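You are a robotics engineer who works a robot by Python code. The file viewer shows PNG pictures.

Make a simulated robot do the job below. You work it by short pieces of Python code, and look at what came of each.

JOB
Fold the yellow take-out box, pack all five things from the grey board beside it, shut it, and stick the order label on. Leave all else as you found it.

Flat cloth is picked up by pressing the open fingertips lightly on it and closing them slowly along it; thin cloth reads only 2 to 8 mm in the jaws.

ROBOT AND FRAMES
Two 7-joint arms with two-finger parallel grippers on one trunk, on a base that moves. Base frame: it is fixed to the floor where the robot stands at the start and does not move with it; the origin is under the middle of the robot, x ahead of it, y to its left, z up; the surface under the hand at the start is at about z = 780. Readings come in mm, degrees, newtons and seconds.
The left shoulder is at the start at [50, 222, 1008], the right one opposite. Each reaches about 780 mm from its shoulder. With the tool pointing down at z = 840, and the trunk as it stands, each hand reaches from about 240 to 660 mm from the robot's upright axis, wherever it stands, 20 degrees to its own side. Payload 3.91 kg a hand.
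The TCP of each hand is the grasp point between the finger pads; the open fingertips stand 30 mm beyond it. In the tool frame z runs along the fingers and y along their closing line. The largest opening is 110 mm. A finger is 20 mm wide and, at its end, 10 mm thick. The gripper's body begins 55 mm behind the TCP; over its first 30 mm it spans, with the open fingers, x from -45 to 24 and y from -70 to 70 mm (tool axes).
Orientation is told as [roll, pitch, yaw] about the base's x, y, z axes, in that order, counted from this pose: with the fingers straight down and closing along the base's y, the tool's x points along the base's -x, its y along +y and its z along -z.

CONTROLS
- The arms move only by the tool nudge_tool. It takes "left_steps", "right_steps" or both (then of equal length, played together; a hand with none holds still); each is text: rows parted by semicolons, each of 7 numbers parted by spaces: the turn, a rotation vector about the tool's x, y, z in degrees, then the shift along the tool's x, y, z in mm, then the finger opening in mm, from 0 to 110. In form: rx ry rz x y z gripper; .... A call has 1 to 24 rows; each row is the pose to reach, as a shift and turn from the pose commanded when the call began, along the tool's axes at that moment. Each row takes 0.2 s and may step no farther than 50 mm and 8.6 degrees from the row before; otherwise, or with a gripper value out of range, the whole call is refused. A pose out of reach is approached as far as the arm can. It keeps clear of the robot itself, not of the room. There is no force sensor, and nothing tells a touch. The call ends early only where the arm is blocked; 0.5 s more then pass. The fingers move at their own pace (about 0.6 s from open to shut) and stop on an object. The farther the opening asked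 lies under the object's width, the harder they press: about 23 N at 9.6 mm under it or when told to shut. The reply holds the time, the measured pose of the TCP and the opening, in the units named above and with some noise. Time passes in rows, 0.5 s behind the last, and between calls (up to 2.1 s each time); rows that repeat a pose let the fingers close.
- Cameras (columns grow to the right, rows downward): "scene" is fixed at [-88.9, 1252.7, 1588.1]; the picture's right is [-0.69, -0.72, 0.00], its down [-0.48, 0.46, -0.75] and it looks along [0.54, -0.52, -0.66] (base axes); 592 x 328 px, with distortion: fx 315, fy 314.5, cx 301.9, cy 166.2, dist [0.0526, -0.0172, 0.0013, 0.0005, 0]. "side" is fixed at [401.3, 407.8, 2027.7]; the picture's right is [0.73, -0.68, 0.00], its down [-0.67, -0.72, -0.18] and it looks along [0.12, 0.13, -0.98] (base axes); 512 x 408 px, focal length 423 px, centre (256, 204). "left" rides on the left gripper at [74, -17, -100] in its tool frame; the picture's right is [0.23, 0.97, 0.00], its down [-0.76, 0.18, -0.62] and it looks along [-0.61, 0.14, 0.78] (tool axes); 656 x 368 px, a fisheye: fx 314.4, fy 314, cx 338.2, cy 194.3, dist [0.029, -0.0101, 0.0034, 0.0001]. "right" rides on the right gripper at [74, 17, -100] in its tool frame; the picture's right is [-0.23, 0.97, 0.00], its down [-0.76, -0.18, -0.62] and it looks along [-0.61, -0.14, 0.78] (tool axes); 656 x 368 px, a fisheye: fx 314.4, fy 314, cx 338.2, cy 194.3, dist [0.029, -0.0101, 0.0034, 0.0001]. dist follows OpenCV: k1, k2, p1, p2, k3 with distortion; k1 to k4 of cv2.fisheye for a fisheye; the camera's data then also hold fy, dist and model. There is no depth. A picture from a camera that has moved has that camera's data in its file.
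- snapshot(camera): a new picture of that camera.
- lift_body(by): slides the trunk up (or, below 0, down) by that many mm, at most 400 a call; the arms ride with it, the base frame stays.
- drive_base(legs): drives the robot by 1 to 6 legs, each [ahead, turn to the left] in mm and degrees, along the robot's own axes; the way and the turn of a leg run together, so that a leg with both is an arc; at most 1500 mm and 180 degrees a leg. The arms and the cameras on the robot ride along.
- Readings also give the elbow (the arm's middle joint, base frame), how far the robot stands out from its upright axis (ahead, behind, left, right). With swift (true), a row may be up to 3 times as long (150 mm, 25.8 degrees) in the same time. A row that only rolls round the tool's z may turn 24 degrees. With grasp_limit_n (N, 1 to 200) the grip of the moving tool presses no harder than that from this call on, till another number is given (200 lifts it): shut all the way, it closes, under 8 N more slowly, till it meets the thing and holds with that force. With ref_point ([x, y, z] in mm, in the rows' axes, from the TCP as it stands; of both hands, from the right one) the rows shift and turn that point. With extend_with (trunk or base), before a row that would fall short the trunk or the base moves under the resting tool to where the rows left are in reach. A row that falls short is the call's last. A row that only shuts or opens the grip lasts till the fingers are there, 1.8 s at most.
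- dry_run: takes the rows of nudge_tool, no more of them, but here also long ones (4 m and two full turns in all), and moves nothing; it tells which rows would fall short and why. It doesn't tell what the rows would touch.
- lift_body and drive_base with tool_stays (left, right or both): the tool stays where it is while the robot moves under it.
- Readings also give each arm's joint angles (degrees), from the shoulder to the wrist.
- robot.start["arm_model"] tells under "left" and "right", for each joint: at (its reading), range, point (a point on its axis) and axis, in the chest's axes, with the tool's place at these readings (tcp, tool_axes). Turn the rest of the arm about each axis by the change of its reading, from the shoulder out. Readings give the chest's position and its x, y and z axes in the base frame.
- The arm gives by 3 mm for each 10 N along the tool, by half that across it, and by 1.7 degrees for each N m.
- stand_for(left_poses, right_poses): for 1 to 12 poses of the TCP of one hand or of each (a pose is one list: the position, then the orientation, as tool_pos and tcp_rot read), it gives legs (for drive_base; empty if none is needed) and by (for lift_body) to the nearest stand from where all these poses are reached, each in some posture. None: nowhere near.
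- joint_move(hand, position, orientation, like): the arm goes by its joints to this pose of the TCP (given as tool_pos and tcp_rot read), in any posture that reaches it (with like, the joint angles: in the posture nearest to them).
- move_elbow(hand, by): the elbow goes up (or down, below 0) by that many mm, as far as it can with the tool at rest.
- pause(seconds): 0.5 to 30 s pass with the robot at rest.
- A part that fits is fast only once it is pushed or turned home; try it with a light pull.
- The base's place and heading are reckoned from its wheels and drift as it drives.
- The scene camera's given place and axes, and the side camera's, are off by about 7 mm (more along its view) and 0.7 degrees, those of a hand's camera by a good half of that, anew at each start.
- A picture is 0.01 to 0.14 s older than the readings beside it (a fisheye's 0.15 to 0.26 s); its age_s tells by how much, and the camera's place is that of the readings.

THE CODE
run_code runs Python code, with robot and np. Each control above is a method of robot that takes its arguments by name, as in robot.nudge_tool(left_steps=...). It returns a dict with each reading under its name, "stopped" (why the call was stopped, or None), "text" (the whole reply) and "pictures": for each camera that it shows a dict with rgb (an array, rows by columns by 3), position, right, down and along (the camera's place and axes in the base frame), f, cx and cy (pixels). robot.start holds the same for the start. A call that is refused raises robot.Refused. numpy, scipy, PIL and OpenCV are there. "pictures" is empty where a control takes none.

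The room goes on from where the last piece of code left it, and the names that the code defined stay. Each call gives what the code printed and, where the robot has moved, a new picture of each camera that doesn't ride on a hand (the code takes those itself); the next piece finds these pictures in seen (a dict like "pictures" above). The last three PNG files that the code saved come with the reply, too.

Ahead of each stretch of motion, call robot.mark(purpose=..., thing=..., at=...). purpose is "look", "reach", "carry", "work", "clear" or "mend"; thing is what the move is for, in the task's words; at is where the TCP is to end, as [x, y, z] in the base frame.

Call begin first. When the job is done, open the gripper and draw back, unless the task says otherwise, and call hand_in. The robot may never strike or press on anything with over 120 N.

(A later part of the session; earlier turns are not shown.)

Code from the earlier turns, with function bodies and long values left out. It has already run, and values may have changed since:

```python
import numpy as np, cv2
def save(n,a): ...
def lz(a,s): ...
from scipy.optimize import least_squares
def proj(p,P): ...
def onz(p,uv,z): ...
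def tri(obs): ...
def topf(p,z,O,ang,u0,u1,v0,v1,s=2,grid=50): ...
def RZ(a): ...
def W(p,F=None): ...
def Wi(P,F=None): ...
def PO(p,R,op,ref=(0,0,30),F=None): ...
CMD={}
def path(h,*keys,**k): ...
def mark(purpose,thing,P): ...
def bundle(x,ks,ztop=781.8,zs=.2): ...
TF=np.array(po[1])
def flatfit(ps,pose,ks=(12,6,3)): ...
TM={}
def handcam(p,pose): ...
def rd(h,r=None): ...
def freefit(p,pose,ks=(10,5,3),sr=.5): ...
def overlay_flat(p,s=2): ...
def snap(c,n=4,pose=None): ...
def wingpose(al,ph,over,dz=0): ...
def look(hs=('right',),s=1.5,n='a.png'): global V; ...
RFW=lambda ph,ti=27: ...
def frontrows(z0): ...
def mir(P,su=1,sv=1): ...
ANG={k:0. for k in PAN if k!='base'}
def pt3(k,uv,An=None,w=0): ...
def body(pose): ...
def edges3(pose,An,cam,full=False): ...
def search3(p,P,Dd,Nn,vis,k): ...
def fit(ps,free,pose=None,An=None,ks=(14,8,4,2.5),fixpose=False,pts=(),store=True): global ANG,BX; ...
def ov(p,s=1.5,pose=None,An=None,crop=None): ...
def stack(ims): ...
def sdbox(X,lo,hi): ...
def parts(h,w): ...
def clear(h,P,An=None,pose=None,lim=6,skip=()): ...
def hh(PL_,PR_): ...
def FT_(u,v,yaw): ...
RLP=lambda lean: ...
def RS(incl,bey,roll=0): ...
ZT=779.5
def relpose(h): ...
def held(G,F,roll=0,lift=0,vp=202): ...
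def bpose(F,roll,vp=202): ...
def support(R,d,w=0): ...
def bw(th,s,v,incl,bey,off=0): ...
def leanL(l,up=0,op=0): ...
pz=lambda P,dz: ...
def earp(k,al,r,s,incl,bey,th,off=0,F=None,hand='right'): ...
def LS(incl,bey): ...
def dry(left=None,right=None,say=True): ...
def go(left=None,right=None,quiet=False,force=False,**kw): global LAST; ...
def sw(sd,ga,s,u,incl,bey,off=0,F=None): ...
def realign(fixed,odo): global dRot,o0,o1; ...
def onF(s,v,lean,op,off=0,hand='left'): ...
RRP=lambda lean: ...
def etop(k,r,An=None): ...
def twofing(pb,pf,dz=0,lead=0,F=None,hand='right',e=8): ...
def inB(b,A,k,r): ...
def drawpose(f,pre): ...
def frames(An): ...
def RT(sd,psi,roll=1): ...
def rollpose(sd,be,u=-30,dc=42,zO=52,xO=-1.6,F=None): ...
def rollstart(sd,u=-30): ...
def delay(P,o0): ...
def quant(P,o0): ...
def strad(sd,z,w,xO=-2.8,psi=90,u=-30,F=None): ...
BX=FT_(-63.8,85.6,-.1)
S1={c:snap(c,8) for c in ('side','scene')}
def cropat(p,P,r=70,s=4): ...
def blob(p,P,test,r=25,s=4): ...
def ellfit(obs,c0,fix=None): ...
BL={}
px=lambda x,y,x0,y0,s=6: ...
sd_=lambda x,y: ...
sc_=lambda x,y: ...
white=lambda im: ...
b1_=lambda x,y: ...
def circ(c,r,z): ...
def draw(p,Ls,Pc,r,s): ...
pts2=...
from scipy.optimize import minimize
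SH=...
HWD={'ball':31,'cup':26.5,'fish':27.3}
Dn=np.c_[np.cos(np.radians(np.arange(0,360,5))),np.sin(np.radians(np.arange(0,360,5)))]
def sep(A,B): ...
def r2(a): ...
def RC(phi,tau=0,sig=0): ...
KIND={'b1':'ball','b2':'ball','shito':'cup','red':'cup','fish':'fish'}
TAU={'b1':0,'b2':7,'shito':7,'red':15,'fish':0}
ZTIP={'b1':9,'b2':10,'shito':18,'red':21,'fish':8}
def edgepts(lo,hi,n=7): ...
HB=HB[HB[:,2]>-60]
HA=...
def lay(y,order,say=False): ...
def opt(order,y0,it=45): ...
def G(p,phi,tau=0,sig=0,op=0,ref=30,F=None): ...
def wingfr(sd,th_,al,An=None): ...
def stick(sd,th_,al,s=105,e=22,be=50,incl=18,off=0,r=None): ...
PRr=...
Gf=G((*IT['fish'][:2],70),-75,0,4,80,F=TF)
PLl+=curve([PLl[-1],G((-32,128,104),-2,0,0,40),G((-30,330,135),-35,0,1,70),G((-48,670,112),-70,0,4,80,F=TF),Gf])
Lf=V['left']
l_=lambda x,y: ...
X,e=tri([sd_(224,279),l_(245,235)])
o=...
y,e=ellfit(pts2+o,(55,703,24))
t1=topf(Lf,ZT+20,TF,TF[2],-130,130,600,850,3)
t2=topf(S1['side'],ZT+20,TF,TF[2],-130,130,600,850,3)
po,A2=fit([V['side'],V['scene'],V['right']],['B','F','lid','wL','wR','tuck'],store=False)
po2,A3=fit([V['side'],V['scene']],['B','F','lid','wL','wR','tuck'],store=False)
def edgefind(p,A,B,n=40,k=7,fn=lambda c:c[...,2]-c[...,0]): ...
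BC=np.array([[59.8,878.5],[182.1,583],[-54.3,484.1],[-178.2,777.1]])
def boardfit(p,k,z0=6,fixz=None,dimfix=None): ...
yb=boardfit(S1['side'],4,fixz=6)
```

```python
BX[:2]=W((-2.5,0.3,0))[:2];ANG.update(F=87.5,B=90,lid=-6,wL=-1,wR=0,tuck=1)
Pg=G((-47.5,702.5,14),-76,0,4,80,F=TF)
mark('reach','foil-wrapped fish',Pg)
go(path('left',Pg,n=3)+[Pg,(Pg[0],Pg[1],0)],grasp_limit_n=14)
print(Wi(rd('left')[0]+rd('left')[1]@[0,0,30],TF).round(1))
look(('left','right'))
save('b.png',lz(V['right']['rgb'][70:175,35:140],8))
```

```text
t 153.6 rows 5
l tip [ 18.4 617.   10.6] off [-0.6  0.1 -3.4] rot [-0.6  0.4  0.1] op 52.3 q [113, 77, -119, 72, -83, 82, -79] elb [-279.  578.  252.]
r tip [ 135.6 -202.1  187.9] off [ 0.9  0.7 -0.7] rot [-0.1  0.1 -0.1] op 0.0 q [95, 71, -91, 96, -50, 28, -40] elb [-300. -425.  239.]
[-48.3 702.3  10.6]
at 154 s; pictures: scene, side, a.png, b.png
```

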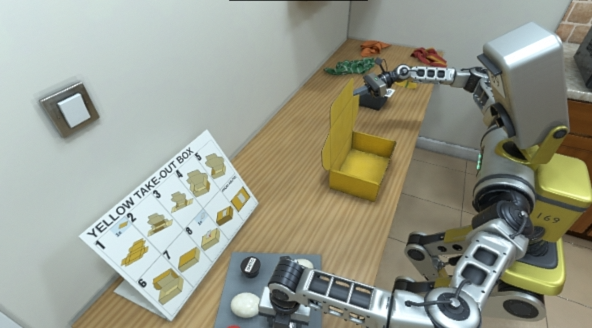

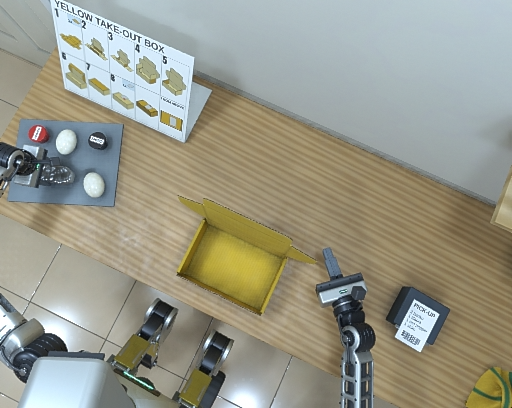

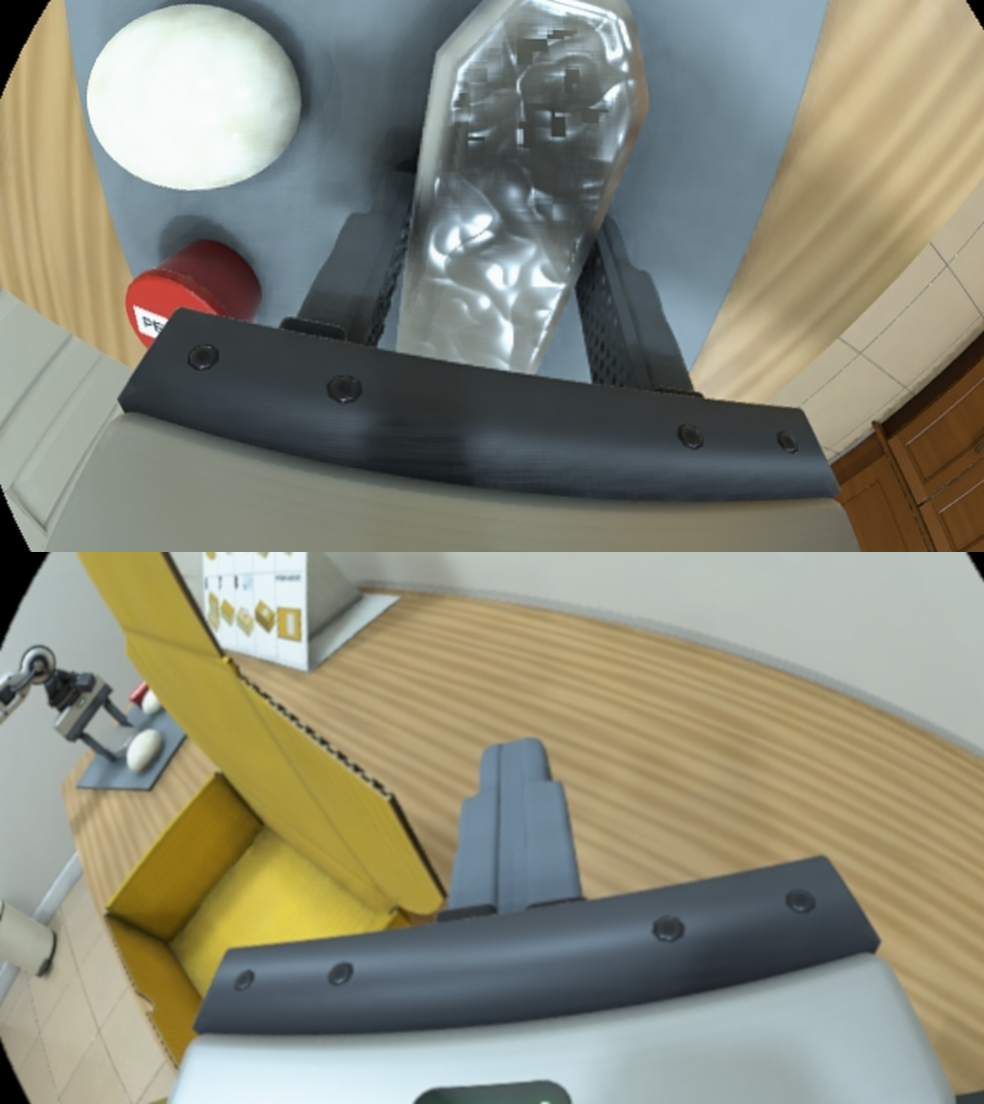

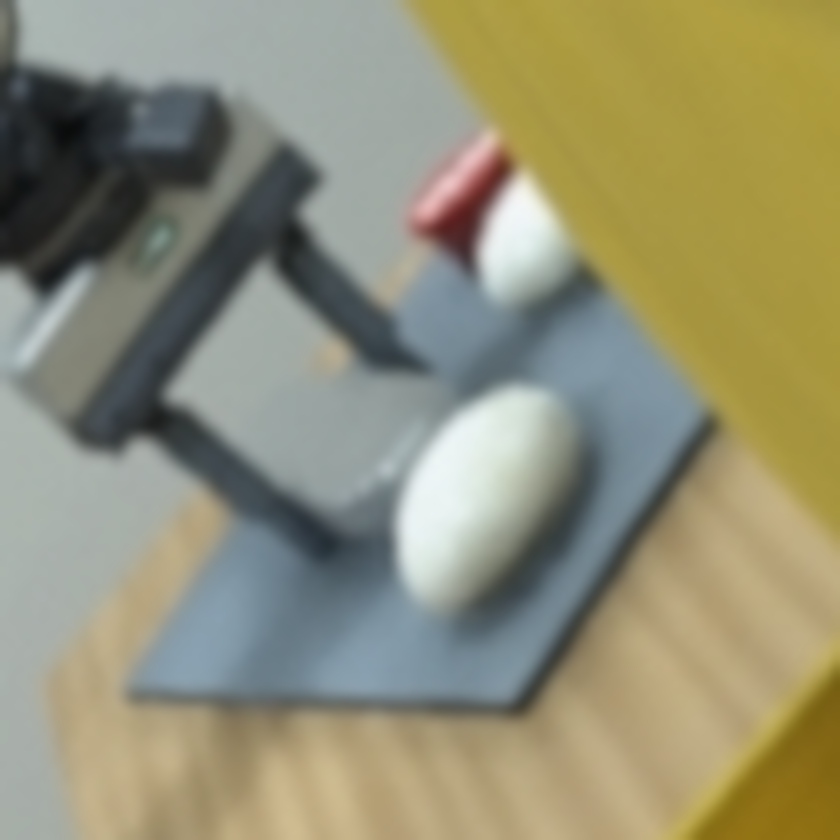

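```python
Lg=V['left']
Pf=G((36,-37.5,8),-90,0,10,0);Pab=G((30,-37.5,100),-90,0,10,0)
P=path('left',G((-49,700,60),-76,0,4,0,F=TF),G((-52,600,118),-78,0,6,0,F=TF),G((10,200,128),-85,0,9,0),G((24,20,120),-89.5,0,10,0),Pab)
print(len(P),[clear('left',(p[0],p[1],54),lim=12) for p in P[-10:]],hh(Pab,CMD['right']))
mark('carry','foil-wrapped fish',Pf)
go(P)
look(('left','right'))
```

```text
19 [[], [], [], [], [], [], [], [], [], []] (66, 'cam/body')
t 157.9 rows 19
l tip [ 28.9 -38.2 100.6] off [-1.  -0.6  0.7] rot [-0.3  0.3  0.2] op 52.2 q [112, -5, -103, 69, -73, 82, -15] elb [-104.  233.  335.]
r tip [ 135.8 -201.9  187.8] off [ 1.1  1.  -0.8] rot [-0.1  0.1 -0.2] op 0.0 q [95, 71, -91, 96, -50, 28, -40] elb [-299. -428.  237.]
at 158 s; pictures: scene, side, a.png
```

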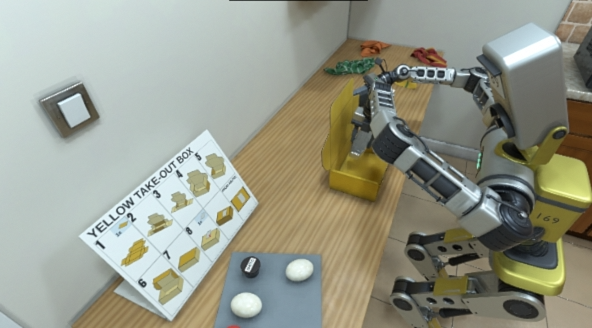

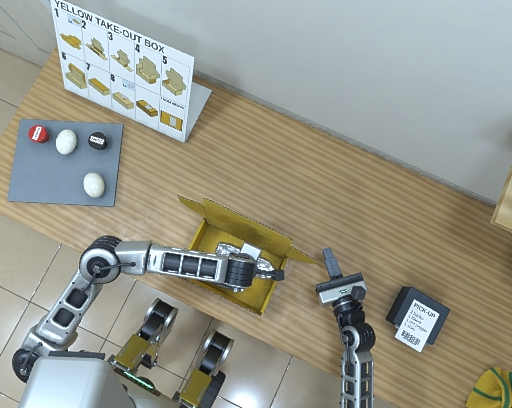

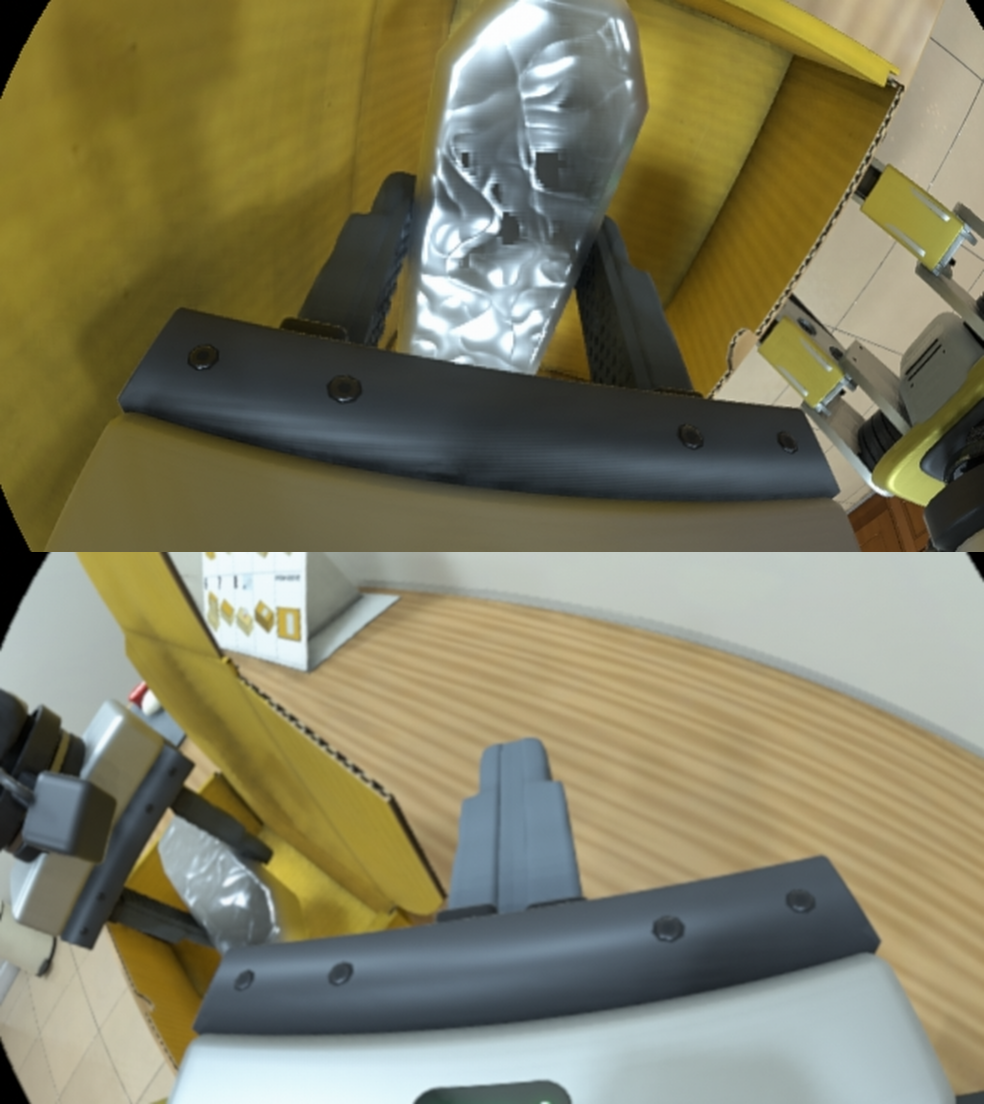

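```python
Lp=V['left'];l_=lambda x,y:(Lp,px(x,y,0,0,1.5))
for n,q,z in (('floor FR corner',(793,56),2.8),('floor front edge',(672,297),2.8),('floor right edge',(650,2),2.8),('front top R',(898,85),84.2),('front top',(757,333),84.2),('front top',(712,394),84.2),('notch',(730,350),72),('lid hinge',(357,170),84),('lid hinge',(372,40),84),('back floor',(452,20),2.8),('right top in',(700,5),86),('right top in',(885,88),86)):
    print(n,Wi(onz(*l_(*q),ZT+z)[0]).round(1))
save('a.png',ov(Lp,1.5))
save('b.png',lz(V['side']['rgb'][215:315,190:320],8))
print(Wi(onz(V['side'],px(215,265,190,215,8),ZT+125)[0]).round(1))
```

```text
floor FR corner [ -77.6 -121.5    2.8]
floor front edge [-76.   28.9   2.8]
floor right edge [  -4.  -117.9    2.8]
front top R [ -82.7 -126.9   84.2]
front top [-83.5 -16.3  84.2]
front top [-83.6  22.4  84.2]
notch [-85.3   4.5  72. ]
lid hinge [ 85.7 -32.8  84. ]
lid hinge [ 86.1 -81.   84. ]
back floor [ 81.8 -83.7   2.8]
right top in [  -8.5 -119.3   86. ]
right top in [ -77.1 -123.3   86. ]
[ 25.9  53.8 125. ]
at 158 s; pictures: a.png, b.png
```

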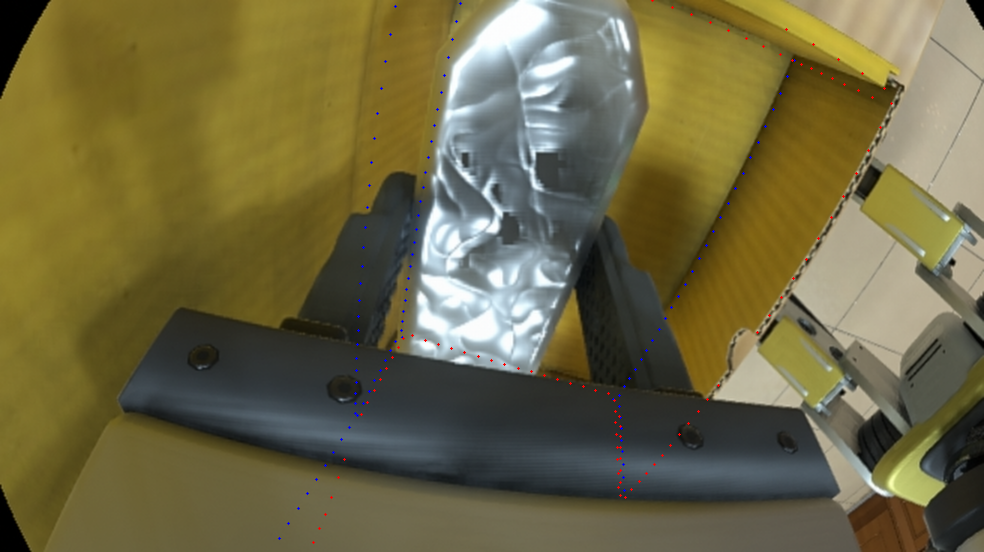

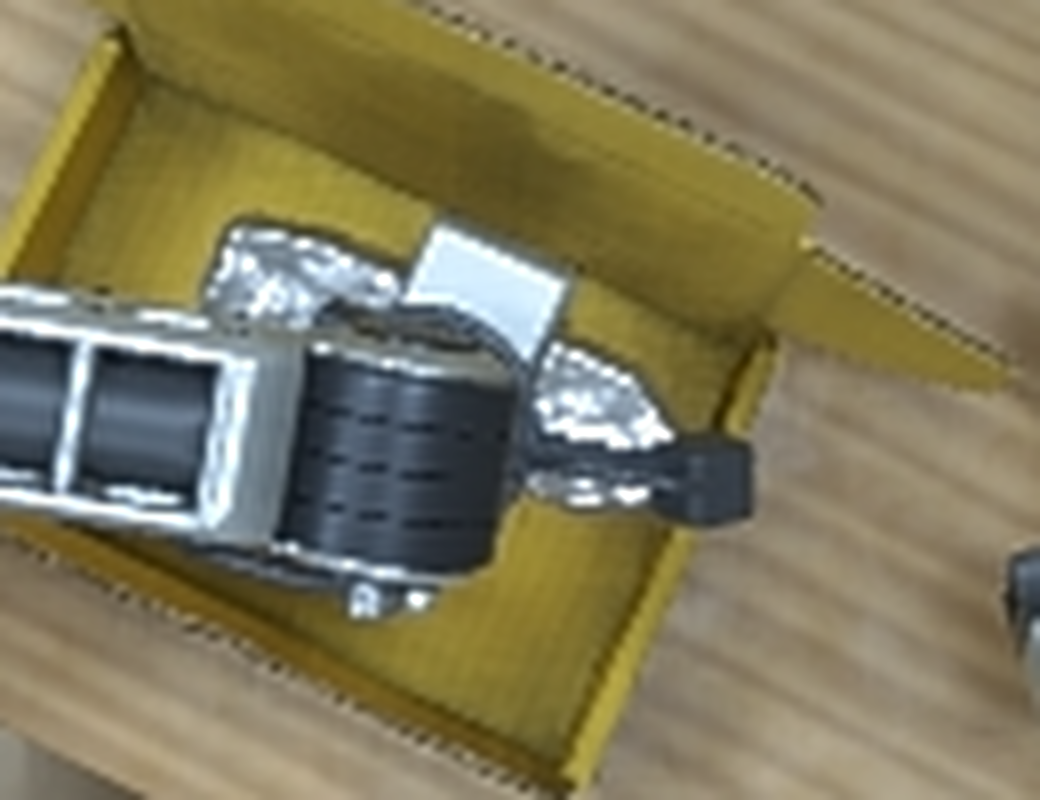

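```python
BX[:2]=W((2.5,0,0))[:2];BX[2]+=0.4;ANG.update(F=86,B=89,lid=-5)
Pf=G((38,-36.5,9.6),-90,0,10,0)
P=path('left',G((35,-36.5,45),-90,0,10,0),Pf,n=5)
print([clear('left',(p[0],p[1],54),lim=8) for p in P])
go(P+[Pf,(Pf[0],Pf[1],60)])
look(('left','right'))
Ps=G((101,614.7,22),20,7,0,76,F=TF);Psa=G((95,612.5,75),20,7,0,76,F=TF)
Pn=path('left',G((27,-36.5,72),-90,0,10,62),G((8,20,112),-80,0,8,66),G((0,230,122),-45,2,4,74),G((45,530,108),5,6,1,76,F=TF),Psa)
dry(Pn+[Ps]);print(len(Pn),[(i,c) for i,c in enumerate(clear('left',p,lim=10) for p in Pn) if c])
```

```text
[[], [], [], ['f-tip/B 7', 'body/lid 8'], ['f+tip/base 1', 'f+tip/table 3', 'f-tip/B 7', 'body/lid 6']]
t 159.6 rows 7
l tip [ 38.1 -36.8  11.1] off [ 0.3 -0.   1.6] rot [-0.4  0.2 -0.2] op 60.2 q [104, -7, -110, 69, -79, 73, -13] elb [-90. 231. 291.]
r tip [ 131.9 -203.   187.8] off [ 1.1  0.7 -0.8] rot [-0.1  0.1 -0.1] op 0.0 q [95, 71, -91, 96, -50, 28, -40] elb [-308. -423.  238.]
dry 20 every row is in reach
19 [(0, ['f-tip/B 7', 'f-/B 9'])]
at 160 s; pictures: scene, side, a.png
```

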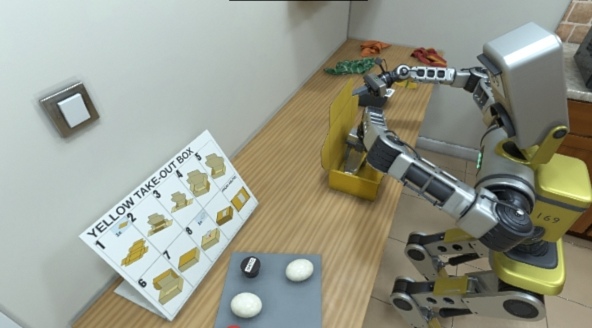

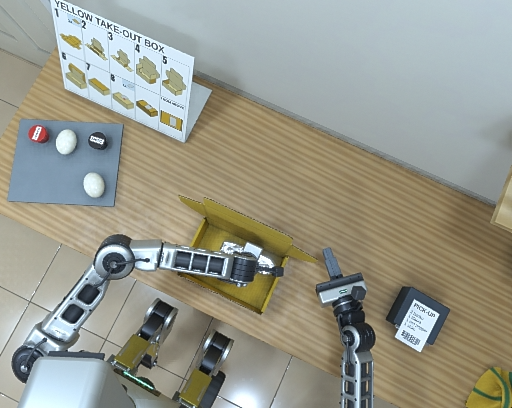

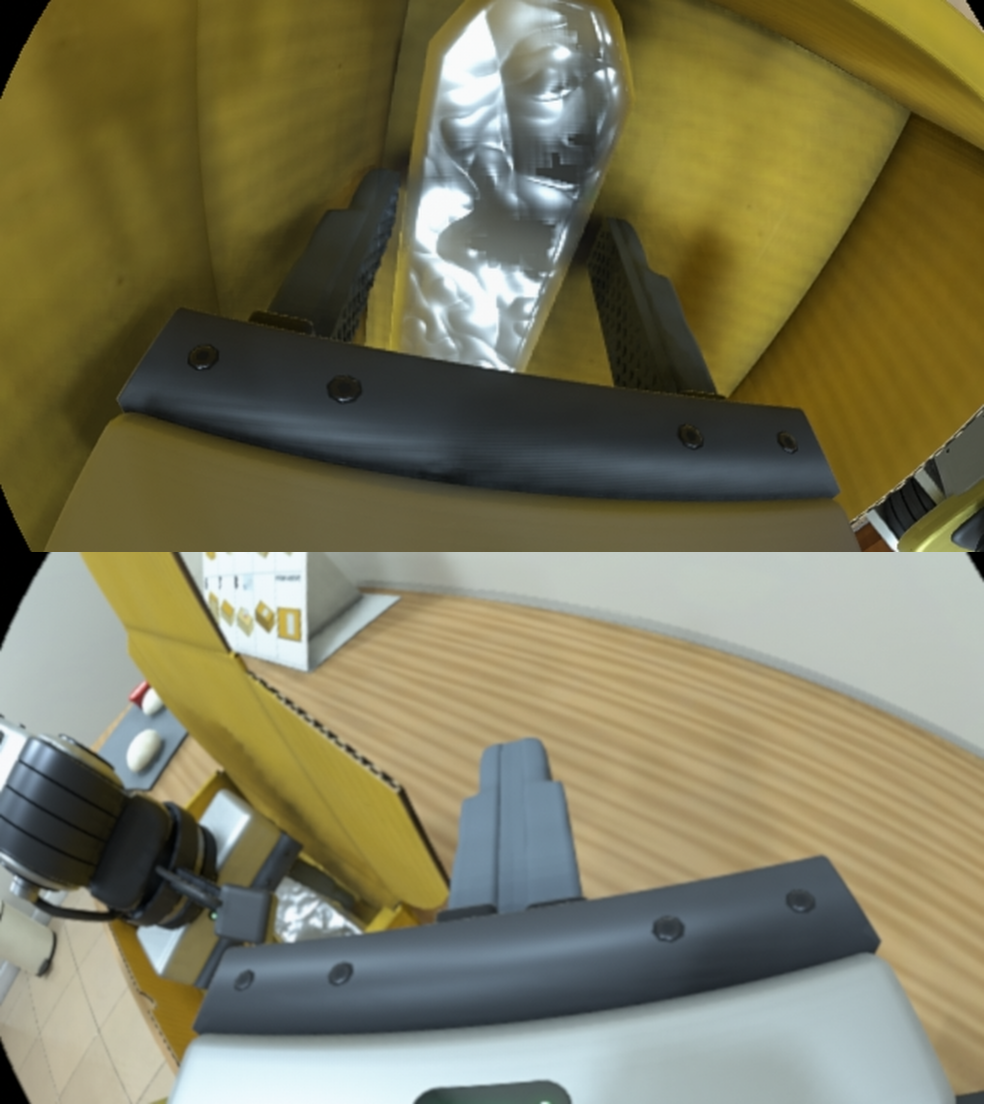

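```python
print([Wi(onz(V['side'],np.array(q)/2,ZT)[0],TF).round() for q in ((130,180),(372,283))])
X,e=tri([(V['side'],np.array([388,112])/2),(V['scene'],np.array([413,260])/2)]);print(Wi(X,TF).round(),e)
def hull(h,p):
    o=[]
    for n,(lo,hi) in parts(h,p[2]).items(): o+=[[x,y,z] for x in (lo[0],hi[0]) for y in (lo[1],hi[1]) for z in (lo[2],hi[2])]
    return np.array(o)@p[1].T+p[0]
for p in Pn[-4:]+[Ps]:
    X=Wi(hull('left',p),TF);print(X[X[:,0].argmax()].round())
```

```text
[array([204., 803.,   0.]), array([216., 383.,   0.])]
[363. 388. 261.] [array([0., 1.]), array([-0.7, -0.3])]
[137. 537. 240.]
[154. 579. 231.]
[171. 621. 216.]
[179. 640. 209.]
[185. 642. 156.]
at 160 s; pictures: none, as the robot has not moved
```

```python
mark('reach','black shito cup',Ps)
go(quant(Pn,60))
look(('left','right'))
Ls_=V['left'];boardfit(Ls_,12,dimfix=[260,320]);boardfit(Ls_,12,fixz=7)
save('a.png',stack([draw(Ls_,[circ((101,614.7),26,42),circ((101,614.7),20,7)],W((101,614.7,30),TF),400,1.5),lz(V['right']['rgb'],1.5)]))
save('b.png',ov(V['side'],6,crop=(165,185,335,325)))
```

```text
t 164.0 rows 19
l tip [163.  525.2  71.2] off [ 0.5 -0.1 -3.8] rot [-0.7  0.3 -0.2] op 75.0 q [108, 44, -121, 41, -70, 82, 16] elb [-147.  482.  287.]
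r tip [ 131.8 -203.   187.9] off [ 1.1  0.8 -0.7] rot [-0.1  0.1 -0.2] op 0.0 q [95, 71, -91, 96, -50, 28, -40] elb [-307. -426.  236.]
left [7, 33, 2, 48] [  4.8 680.   22.1   5.8 257.  319. ] 0.21
left [7, 33, 2, 48] [  6.2 680.   22.2   6.  256.3 318.4] 0.19
at 164 s; pictures: scene, side, a.png, b.png
```

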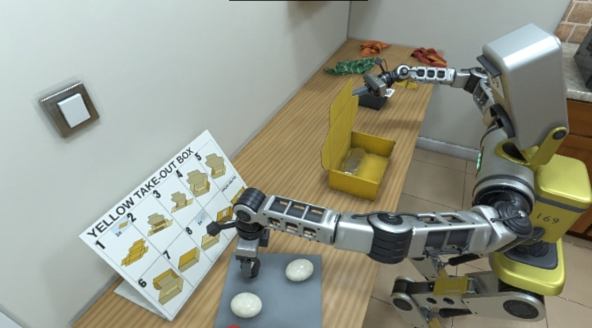

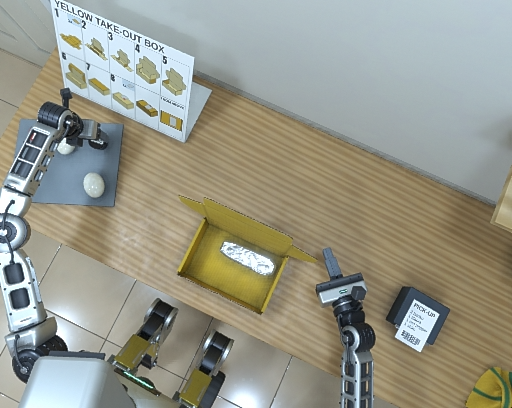

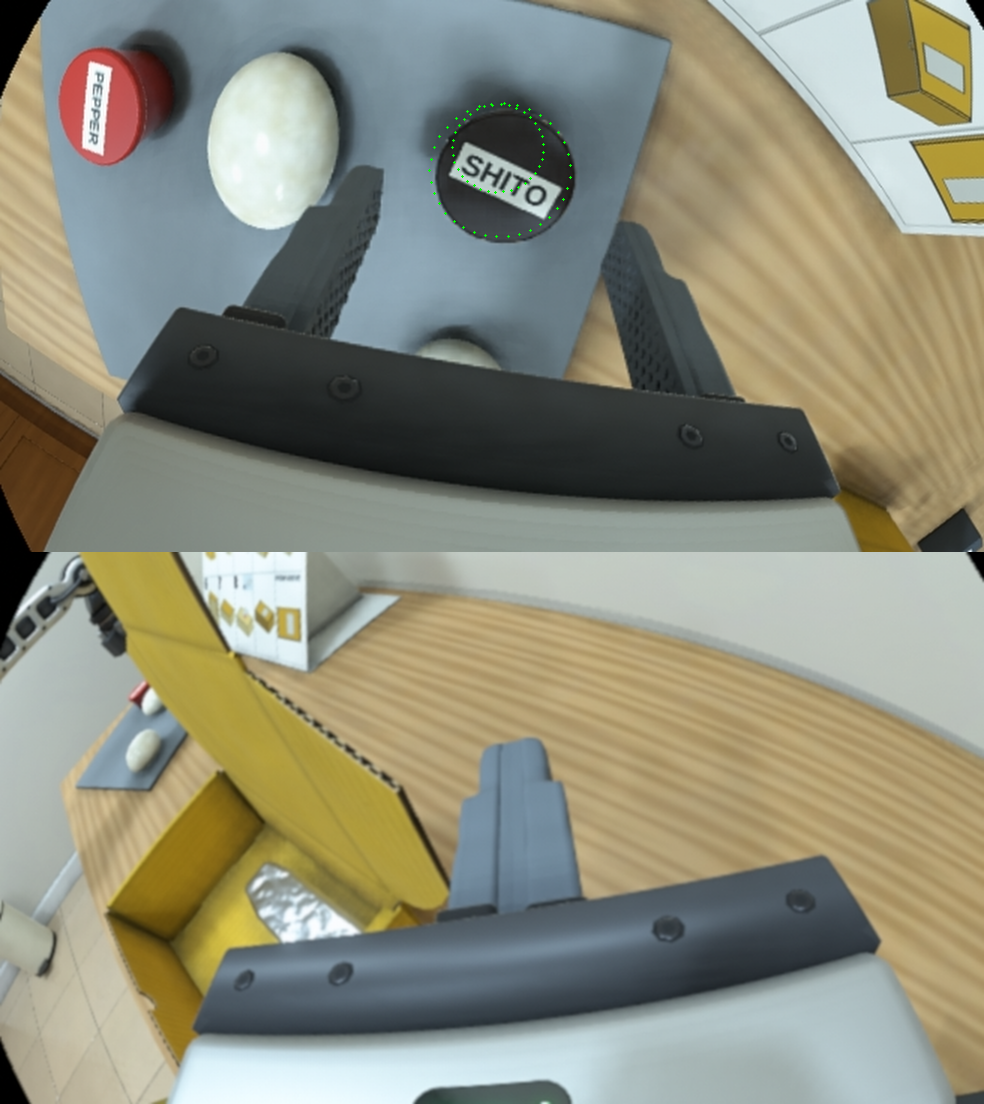

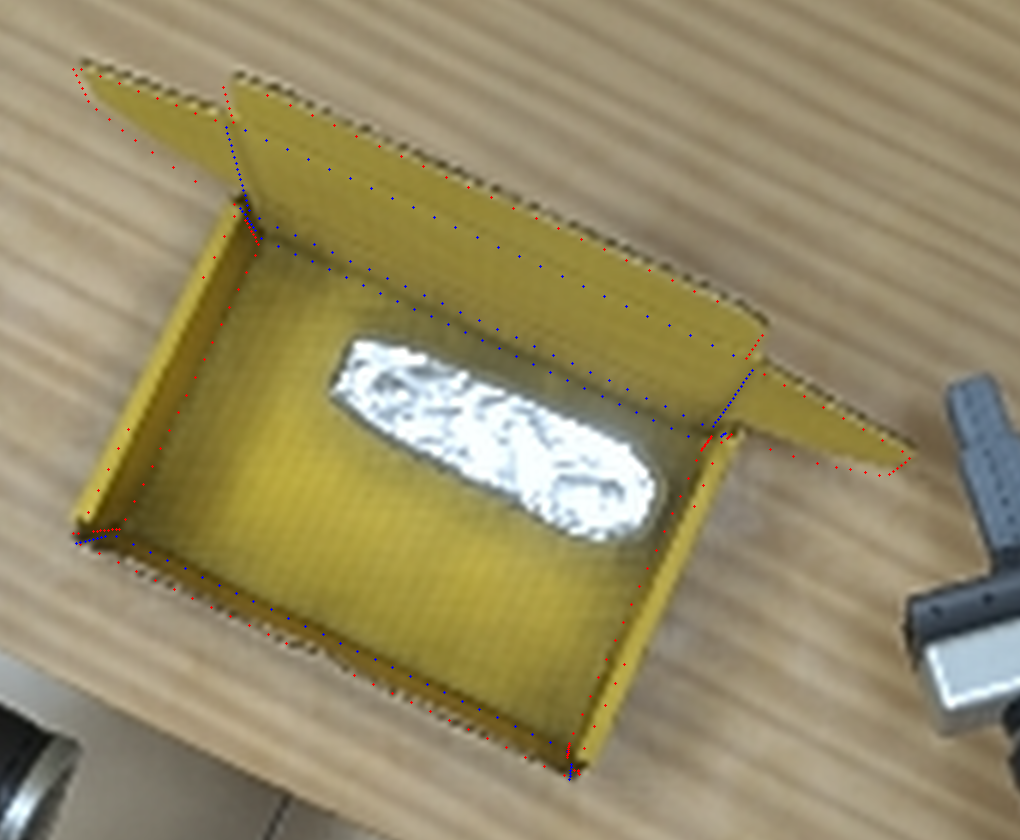

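```python
def cupfit(obs,c0,fixr=None):
    def f(y):
        o=[np.linalg.norm(Wi(onz(p,np.array([px(*q,0,0,1.5) for q in c]),ZT+y[2]),TF)[:,:2]-y[:2],axis=1)-(fixr or y[3]) for p,c in obs]
        return np.concatenate(o+[[.001*(y[3]-26)]])
    s=least_squares(f,[*c0,42,26]);print(s.x.round(1),np.std(s.fun).round(2));return s.x
r1=[(59,105),(72,62),(103,47),(133,68),(143,110),(130,150),(103,165),(72,147)]
yr=cupfit([(Ls_,r1),(Lf,[(195,225),(210,192),(245,181),(275,192),(205,258),(235,280)])],(43,783))
ys=cupfit([(Ls_,[(436,178),(455,130),(507,111),(555,130),(576,178),(555,224),(505,242),(455,222)])],(100,614),fixr=yr[3])
cp=lambda p,c:(p,np.array([px(*q,0,0,1.5) for q in c]).repeat(4,0))
y,e=ellfit([cp(Ls_,[(283,52),(322,70),(340,125),(325,190),(272,229),(228,205),(207,150),(230,80)]),cp(Lg,[(87,97),(120,28),(195,4),(270,30),(301,100),(265,165),(190,190),(115,160)])]+o,(58,703,26));print('b2',y.round(1),e);BL['b2h']=y
s_=lambda x,y:(V['side'],px(x,y,165,185,6))
for q,z in (((330,392),28),((352,338),28),((400,340),28),((620,440),24),((663,490),16),((645,535),16),((600,548),18),((520,505),20),((400,445),22),((258,235),3),((118,528),3),((572,752),3),((706,440),3)): print(q,Wi(onz(*s_(*q),ZT+z)[0]).round(1))
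```

```text
[ 42.6 784.2  40.1  27.7] 1.62
[ 97.4 609.3  31.4  26. ] 0.25
b2 [ 59.1 703.   21.4  17.9  39.1  29.9  24.5] 0.8966835947641579
(330, 392) [25.2 54.  28. ]
(352, 338) [52.9 55.6 28. ]
(400, 340) [61.7 34.3 28. ]
(620, 440) [ 63.  -81.3  24. ]
(663, 490) [  50.5 -110.    16. ]
(645, 535) [  27.5 -111.    16. ]
(600, 548) [ 12.9 -94.   18. ]
(520, 505) [ 15.1 -50.8  20. ]
(400, 445) [16.7 13.2 22. ]
(258, 235) [ 80.6 122.4   3. ]
(118, 528) [-76.1 121.    3. ]
(572, 752) [ -79.4 -122.     3. ]
(706, 440) [  81.9 -119.4    3. ]
at 164 s; pictures: none, as the robot has not moved
```

```python
SH['fish']=np.array([(25,55),(53,56),(62,34),(65,-30),(64,-81),(51,-112),(27,-112),(12,-94),(13,-50),(16,13)])@r2(-90)
KIND['fish']='fish'
def lay2(y,order,fixed,say=False):
    C=[];done=[(n,(S@Dn.T).min(0)) for n,S in fixed]
    for i,n in enumerate(order):
        u,v,phi=y[3*i:3*i+3];k=KIND[n];S=SH[k]@r2(phi).T+[u,v];S0=S@Dn.T
        C+=[(n+' side',119.5-abs(S[:,1]).max()-(4 if k=='cup' else 3)),(n+' front',S[:,0].min()+80-4),(n+' back',81-S[:,0].max())]
        w=HWD[k]+2.5;R=RC(phi,TAU[n]);ref=15;tcp=np.array([u,v,ZTIP[n]+30-ref])-R@[0,0,ref]
        for s in (1,-1):
            Fg=np.array([[x,s*yy,z] for x in(-10,10) for yy,z in ((w,30),(w+10,30),(w+13.5,2),(w,2),(w+13.5,-45))])@R.T+tcp
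            C+=[(n+' f/wall',min(119.5-abs(Fg[:,1]).max(),80-abs(Fg[:,0]).max())+1)];F0=(Fg[[0,1,2,3,5,6,7,8],:2]@Dn.T).max(0)
            C+=[(n+' f/'+m,(S2-F0).max()+2) for m,S2 in done]
        C+=[(n+'/'+m,(S2-S0.max(0)).max()) for m,S2 in done]
        X=HA@R.T+tcp;C+=[(n+' lid',(81+.09*(X[:,2]-84)-X[:,0]).min())]
        X=HB@R.T+tcp;C+=[(n+' body',np.maximum(X[:,2]-86,np.minimum(X[:,0]+80,119.5-abs(X[:,1]))).min()+3)]
        done.append((n,S0.min(0)))
    if say: print(sorted([(round(float(c),1),n) for n,c in C])[:10])
    return np.array([c for n,c in C])
def opt2(order,y0,fixed):
    sc=np.tile([1,1,2.5],len(order));bd=[(-60,60),(-100,100),(-130,60)]*len(order)
    s=minimize(lambda z:np.log(np.exp(-lay2(z*sc,order,fixed)/1.2).sum())*1.2,np.array(y0)/sc,method='L-BFGS-B',bounds=[(a/k,b/k) for (a,b),k in zip(bd,sc)],options=dict(maxiter=60,eps=.05))
    y=s.x*sc;print(order,round(s.fun,1),y.reshape(-1,3).round(1).tolist());lay2(y,order,fixed,True);return y.reshape(-1,3)
FIX=[('fish',SH['fish']@r2(-90).T)];print(FIX[0][1][:3].round())
ZTIP.update(b1=8,b2=9,shito=18,red=20)
opt2(['shito','red','b1','b2'],[18,86,-90,-45,76,0,-34,-73,0,-32,3,0],FIX)
opt2(['shito','b1','b2','red'],[22,86,-90,-34,-73,0,-32,3,0,-35,72,-32],FIX)
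opt2(['shito','b2','red','b1'],[22,86,-90,-32,3,0,-35,72,-32,-34,-73,0],FIX)
Ps=G((100.3,613.2,25),20,7,0,76,F=TF)
go(path('left',Ps,n=3)+[Ps,(Ps[0],Ps[1],0)],grasp_limit_n=10)
print(Wi(rd('left')[0]+rd('left')[1]@[0,0,30],TF).round(1))
look(('left',))
```

```text
[[25. 55.]
 [53. 56.]
 [62. 34.]]
['shito', 'red', 'b1', 'b2'] -0.1 [[17.9, 84.7, -89.7], [-44.8, 76.0, -0.0], [-32.0, -72.4, -0.1], [-31.1, 3.6, 0.0]]
[(2.0, 'b2 f/red'), (2.0, 'red f/wall'), (2.1, 'b1 f/wall'), (2.1, 'b2 f/b1'), (4.1, 'shito/fish'), (4.3, 'shito side'), (4.5, 'b1 front'), (4.5, 'b1/fish'), (4.7, 'red front'), (5.0, 'b2 body')]
['shito', 'b1', 'b2', 'red'] 0.5 [[23.6, 84.8, -89.4], [-32.0, -72.8, -0.1], [-27.4, 2.9, -0.0], [-34.6, 69.5, -33.1]]
[(1.6, 'red f/wall'), (1.7, 'b1 f/wall'), (1.7, 'b2 f/b1'), (1.7, 'red f/b2'), (2.1, 'red f/wall'), (3.0, 'b2/fish'), (3.0, 'red f/shito'), (3.2, 'shito lid'), (3.4, 'shito/fish'), (4.2, 'shito side')]
['shito', 'b2', 'red', 'b1'] 0.4 [[23.4, 84.8, -89.3], [-26.9, 3.5, 7.5], [-34.7, 69.3, -32.6], [-31.8, -72.5, -0.1]]
[(1.8, 'red f/b2'), (1.9, 'b1 f/wall'), (1.9, 'red f/wall'), (2.0, 'b1 f/b2'), (2.2, 'red f/wall'), (2.9, 'b2/fish'), (3.2, 'red f/shito'), (3.3, 'shito lid'), (3.4, 'shito/fish'), (4.2, 'shito side')]
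t 166.4 rows 5
l tip [168.3 525.   20.9] off [ 0.5 -0.9 -4.1] rot [-0.7  0.3 -0.2] op 51.7 q [102, 44, -120, 40, -69, 77, 16] elb [-141.  481.  264.]
r tip [ 131.8 -202.9  187.8] off [ 1.1  0.8 -0.8] rot [-0.1  0.1 -0.1] op 0.0 q [95, 71, -91, 96, -50, 28, -40] elb [-307. -426.  236.]
[100.7 611.9  20.9]
at 166 s; pictures: scene, side, a.png
```

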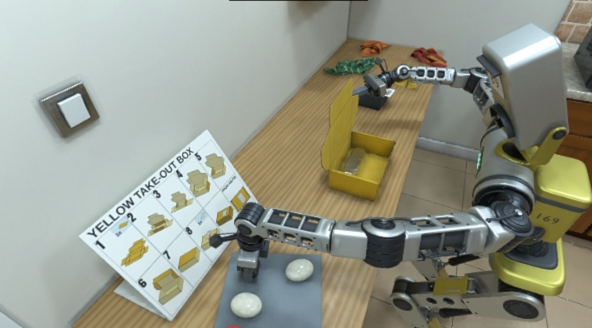

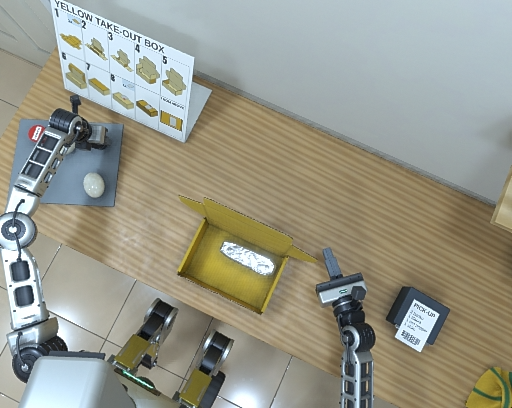

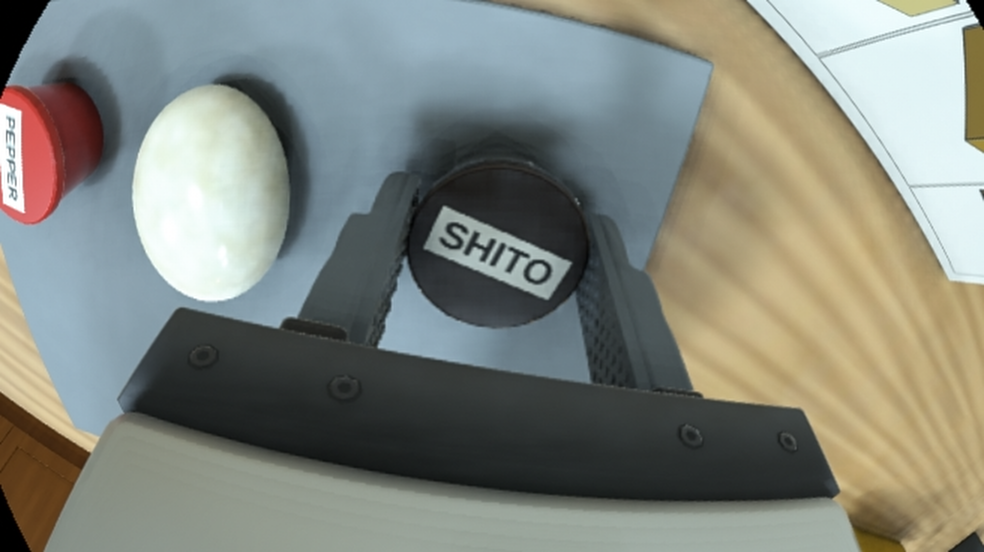

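```python
Lh=V['left'];Ph=rd('left')
ys=cupfit([(Lh,[(407,245),(430,190),(497,163),(560,188),(589,245),(562,302),(497,328),(432,302)])],(100,613),fixr=26.2)
ch=Ph[1].T@(W((ys[0],ys[1],ys[2]),TF)-Ph[0]);print('cup top in tool',ch.round(1))
def placeat(cen,ztop,phi,tau,cin,op=0,sig=0):
    R=RZ(BX[2])@RC(phi,tau,sig);return (W((*cen,ztop))-R@cin,R,op)
ch[1]=0
Pp=placeat((20,85),ys[2]-6.8+2.8-0.5,-90,7.4,ch);print(Wi(Pp[0]+Pp[1]@[0,0,30]).round(1))
P=path('left',G((96,608,62),18,7,0,0,F=TF),G((45,500,116),0,7,0,0,F=TF),G((10,215,126),-62,7.2,0,0),pz(Pp,100),pz(Pp,45),pz(Pp,8))+[pz(Pp,2),Pp]
print(len(P),[(i,c) for i,c in enumerate(clear('left',(p[0],p[1],54),lim=8) for p in P) if c])
for p in P[-10:]: print(Wi(p[0]+p[1]@ch).round())
dry(P)
```

```text
[ 97.9 611.5  39.3  26. ] 0.27
cup top in tool [-0.7 -0.4 11.4]
[20.  81.9 16.4]
24 [(22, ['body/lid 8']), (23, ['body/lid 7'])]
[  6. 206. 144.]
[  5. 168. 143.]
[ 11. 128. 142.]
[ 17.  96. 139.]
[ 20.  85. 134.]
[20. 85. 97.]
[20. 85. 59.]
[20. 85. 43.]
[20. 85. 37.]
[20. 85. 35.]
dry 24 every row is in reach
at 166 s; pictures: scene, side
```

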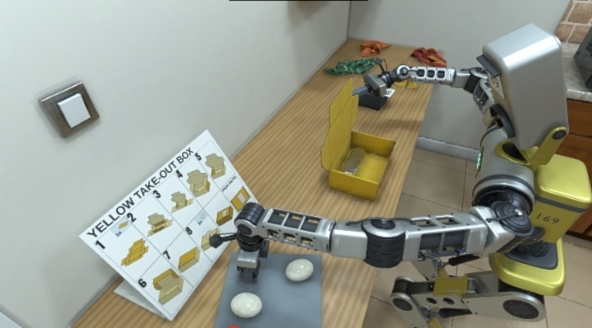

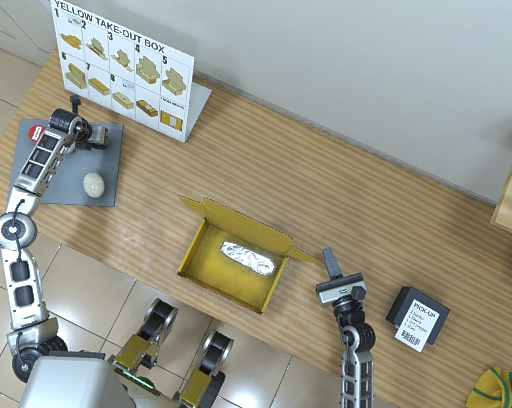

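```python
P[-1]=pz(Pp,-.7);mark('carry','black shito cup',Pp)
go(P)
go([(P[-1][0],P[-1][1],60)])
look(('left','right'))
```

```text
t 171.6 rows 24
l tip [19.7 80.9 16.3] off [-0.2 -0.7  0.5] rot [-0.7  0.2 -0.1] op 51.7 q [105, 20, -110, 91, -72, 69, -21] elb [-96. 369. 295.]
r tip [ 131.8 -202.9  188. ] off [ 1.1  0.9 -0.6] rot [-0.1  0.1 -0.1] op 0.0 q [95, 71, -91, 96, -50, 28, -40] elb [-306. -425.  240.]
t 172.4 rows 1
l tip [19.3 81.5 16.2] off [-0.6 -0.1  0.4] rot [-0.7  0.2 -0.1] op 61.5 q [105, 21, -109, 91, -72, 69, -21] elb [-93. 371. 299.]
r tip [ 131.8 -202.8  188. ] off [ 1.1  1.  -0.6] rot [-0.1  0.1 -0.1] op 0.0 q [95, 71, -91, 96, -50, 28, -40] elb [-306. -425.  240.]
at 172 s; pictures: scene, side, a.png
```

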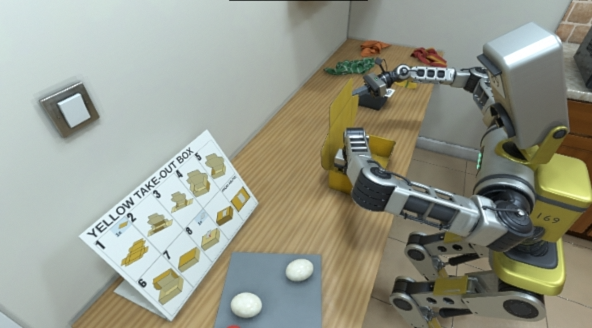

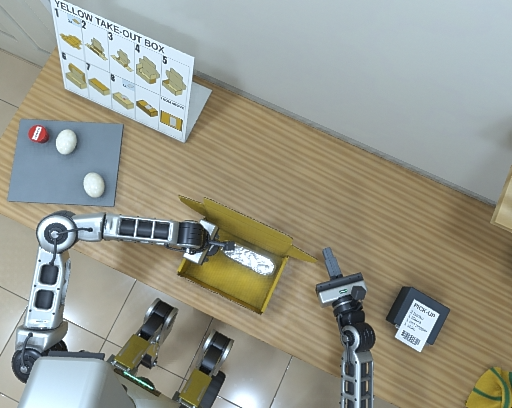

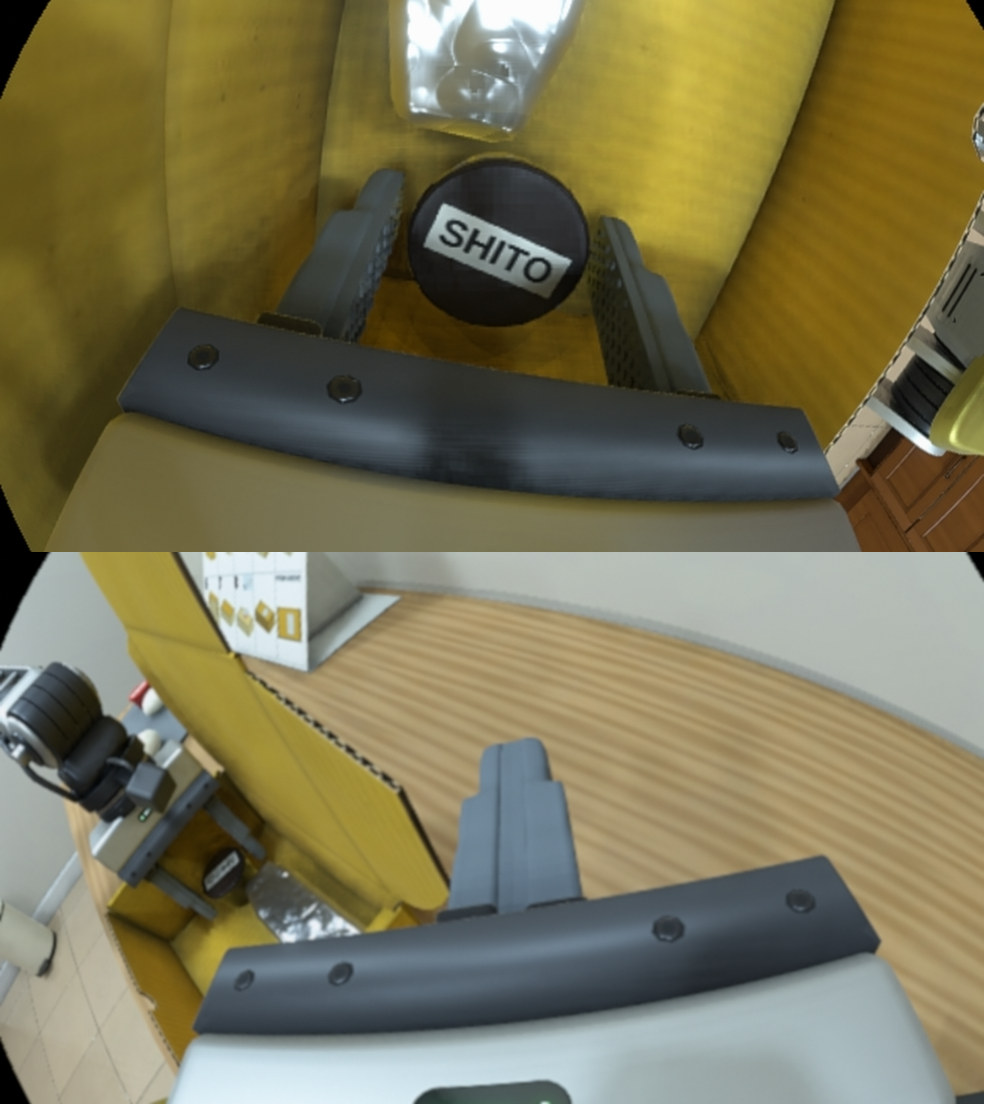

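```python
Lq=V['left'];l_=lambda x,y:(Lq,px(x,y,0,0,1.5))
print([Wi(onz(*l_(*q),ZT+z)[0]).round(1) for q,z in (((390,279),2.8),((698,336),2.8),((497,327),35),((497,157),35),((460,133),15),((828,20),2.8),((343,5),2.8))])
Pr=G((44,786.5,28),48,14.5,0,74,F=TF);Pra=G((36,777.5,78),48,14.5,0,74,F=TF)
c0=CMD['left'];Pn=path('left',pz(c0,55),G((12,130,114),-80,8,0,64),G((-10,330,124),-35,11,0,72),G((15,700,112),35,14,0,74,F=TF),Pra)
dry(Pn+[Pr]);print(len(Pn),[(i,c) for i,c in enumerate(clear('left',p,lim=10) for p in Pn) if c])
mark('reach','red pepper cup',Pr)
go(quant(Pn,60))
look(('left',))
Lr=V['left'];boardfit(Lr,12,dimfix=[260,320])
save('a.png',draw(Lr,[circ((42.5,784),26.2,39.5),circ((42.5,784),20,7)],W((42,784,30),TF),400,1.5))
save('b.png',ov(V['side'],6,crop=(165,185,335,325)))
```

```text
[array([ 52.7, 118.3,   2.8]), array([-77. , 118.3,   2.8]), array([ 14.4, 109.5,  35. ]), array([26.4, 57.5, 35. ]), array([37.4, 57.3, 15. ]), array([-77.6, -20.2,   2.8]), array([82.6, 25.1,  2.8])]
dry 22 every row is in reach
21 []
t 177.1 rows 21
l tip [105.8 692.   73.5] off [ 0.6  1.1 -4.4] rot [-0.5  0.1 -0.3] op 70.8 q [110, 58, -120, 36, -79, 78, 27] elb [-194.  529.  273.]
r tip [ 131.9 -202.8  188.1] off [ 1.1  1.  -0.5] rot [-0.1  0.1 -0.2] op 0.0 q [95, 71, -91, 96, -50, 28, -40] elb [-306. -425.  240.]
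left [48, 12, 0, 40] [  6.6 685.3  22.3   2.6 257.  319. ] 0.09
at 177 s; pictures: scene, side, a.png, b.png
```

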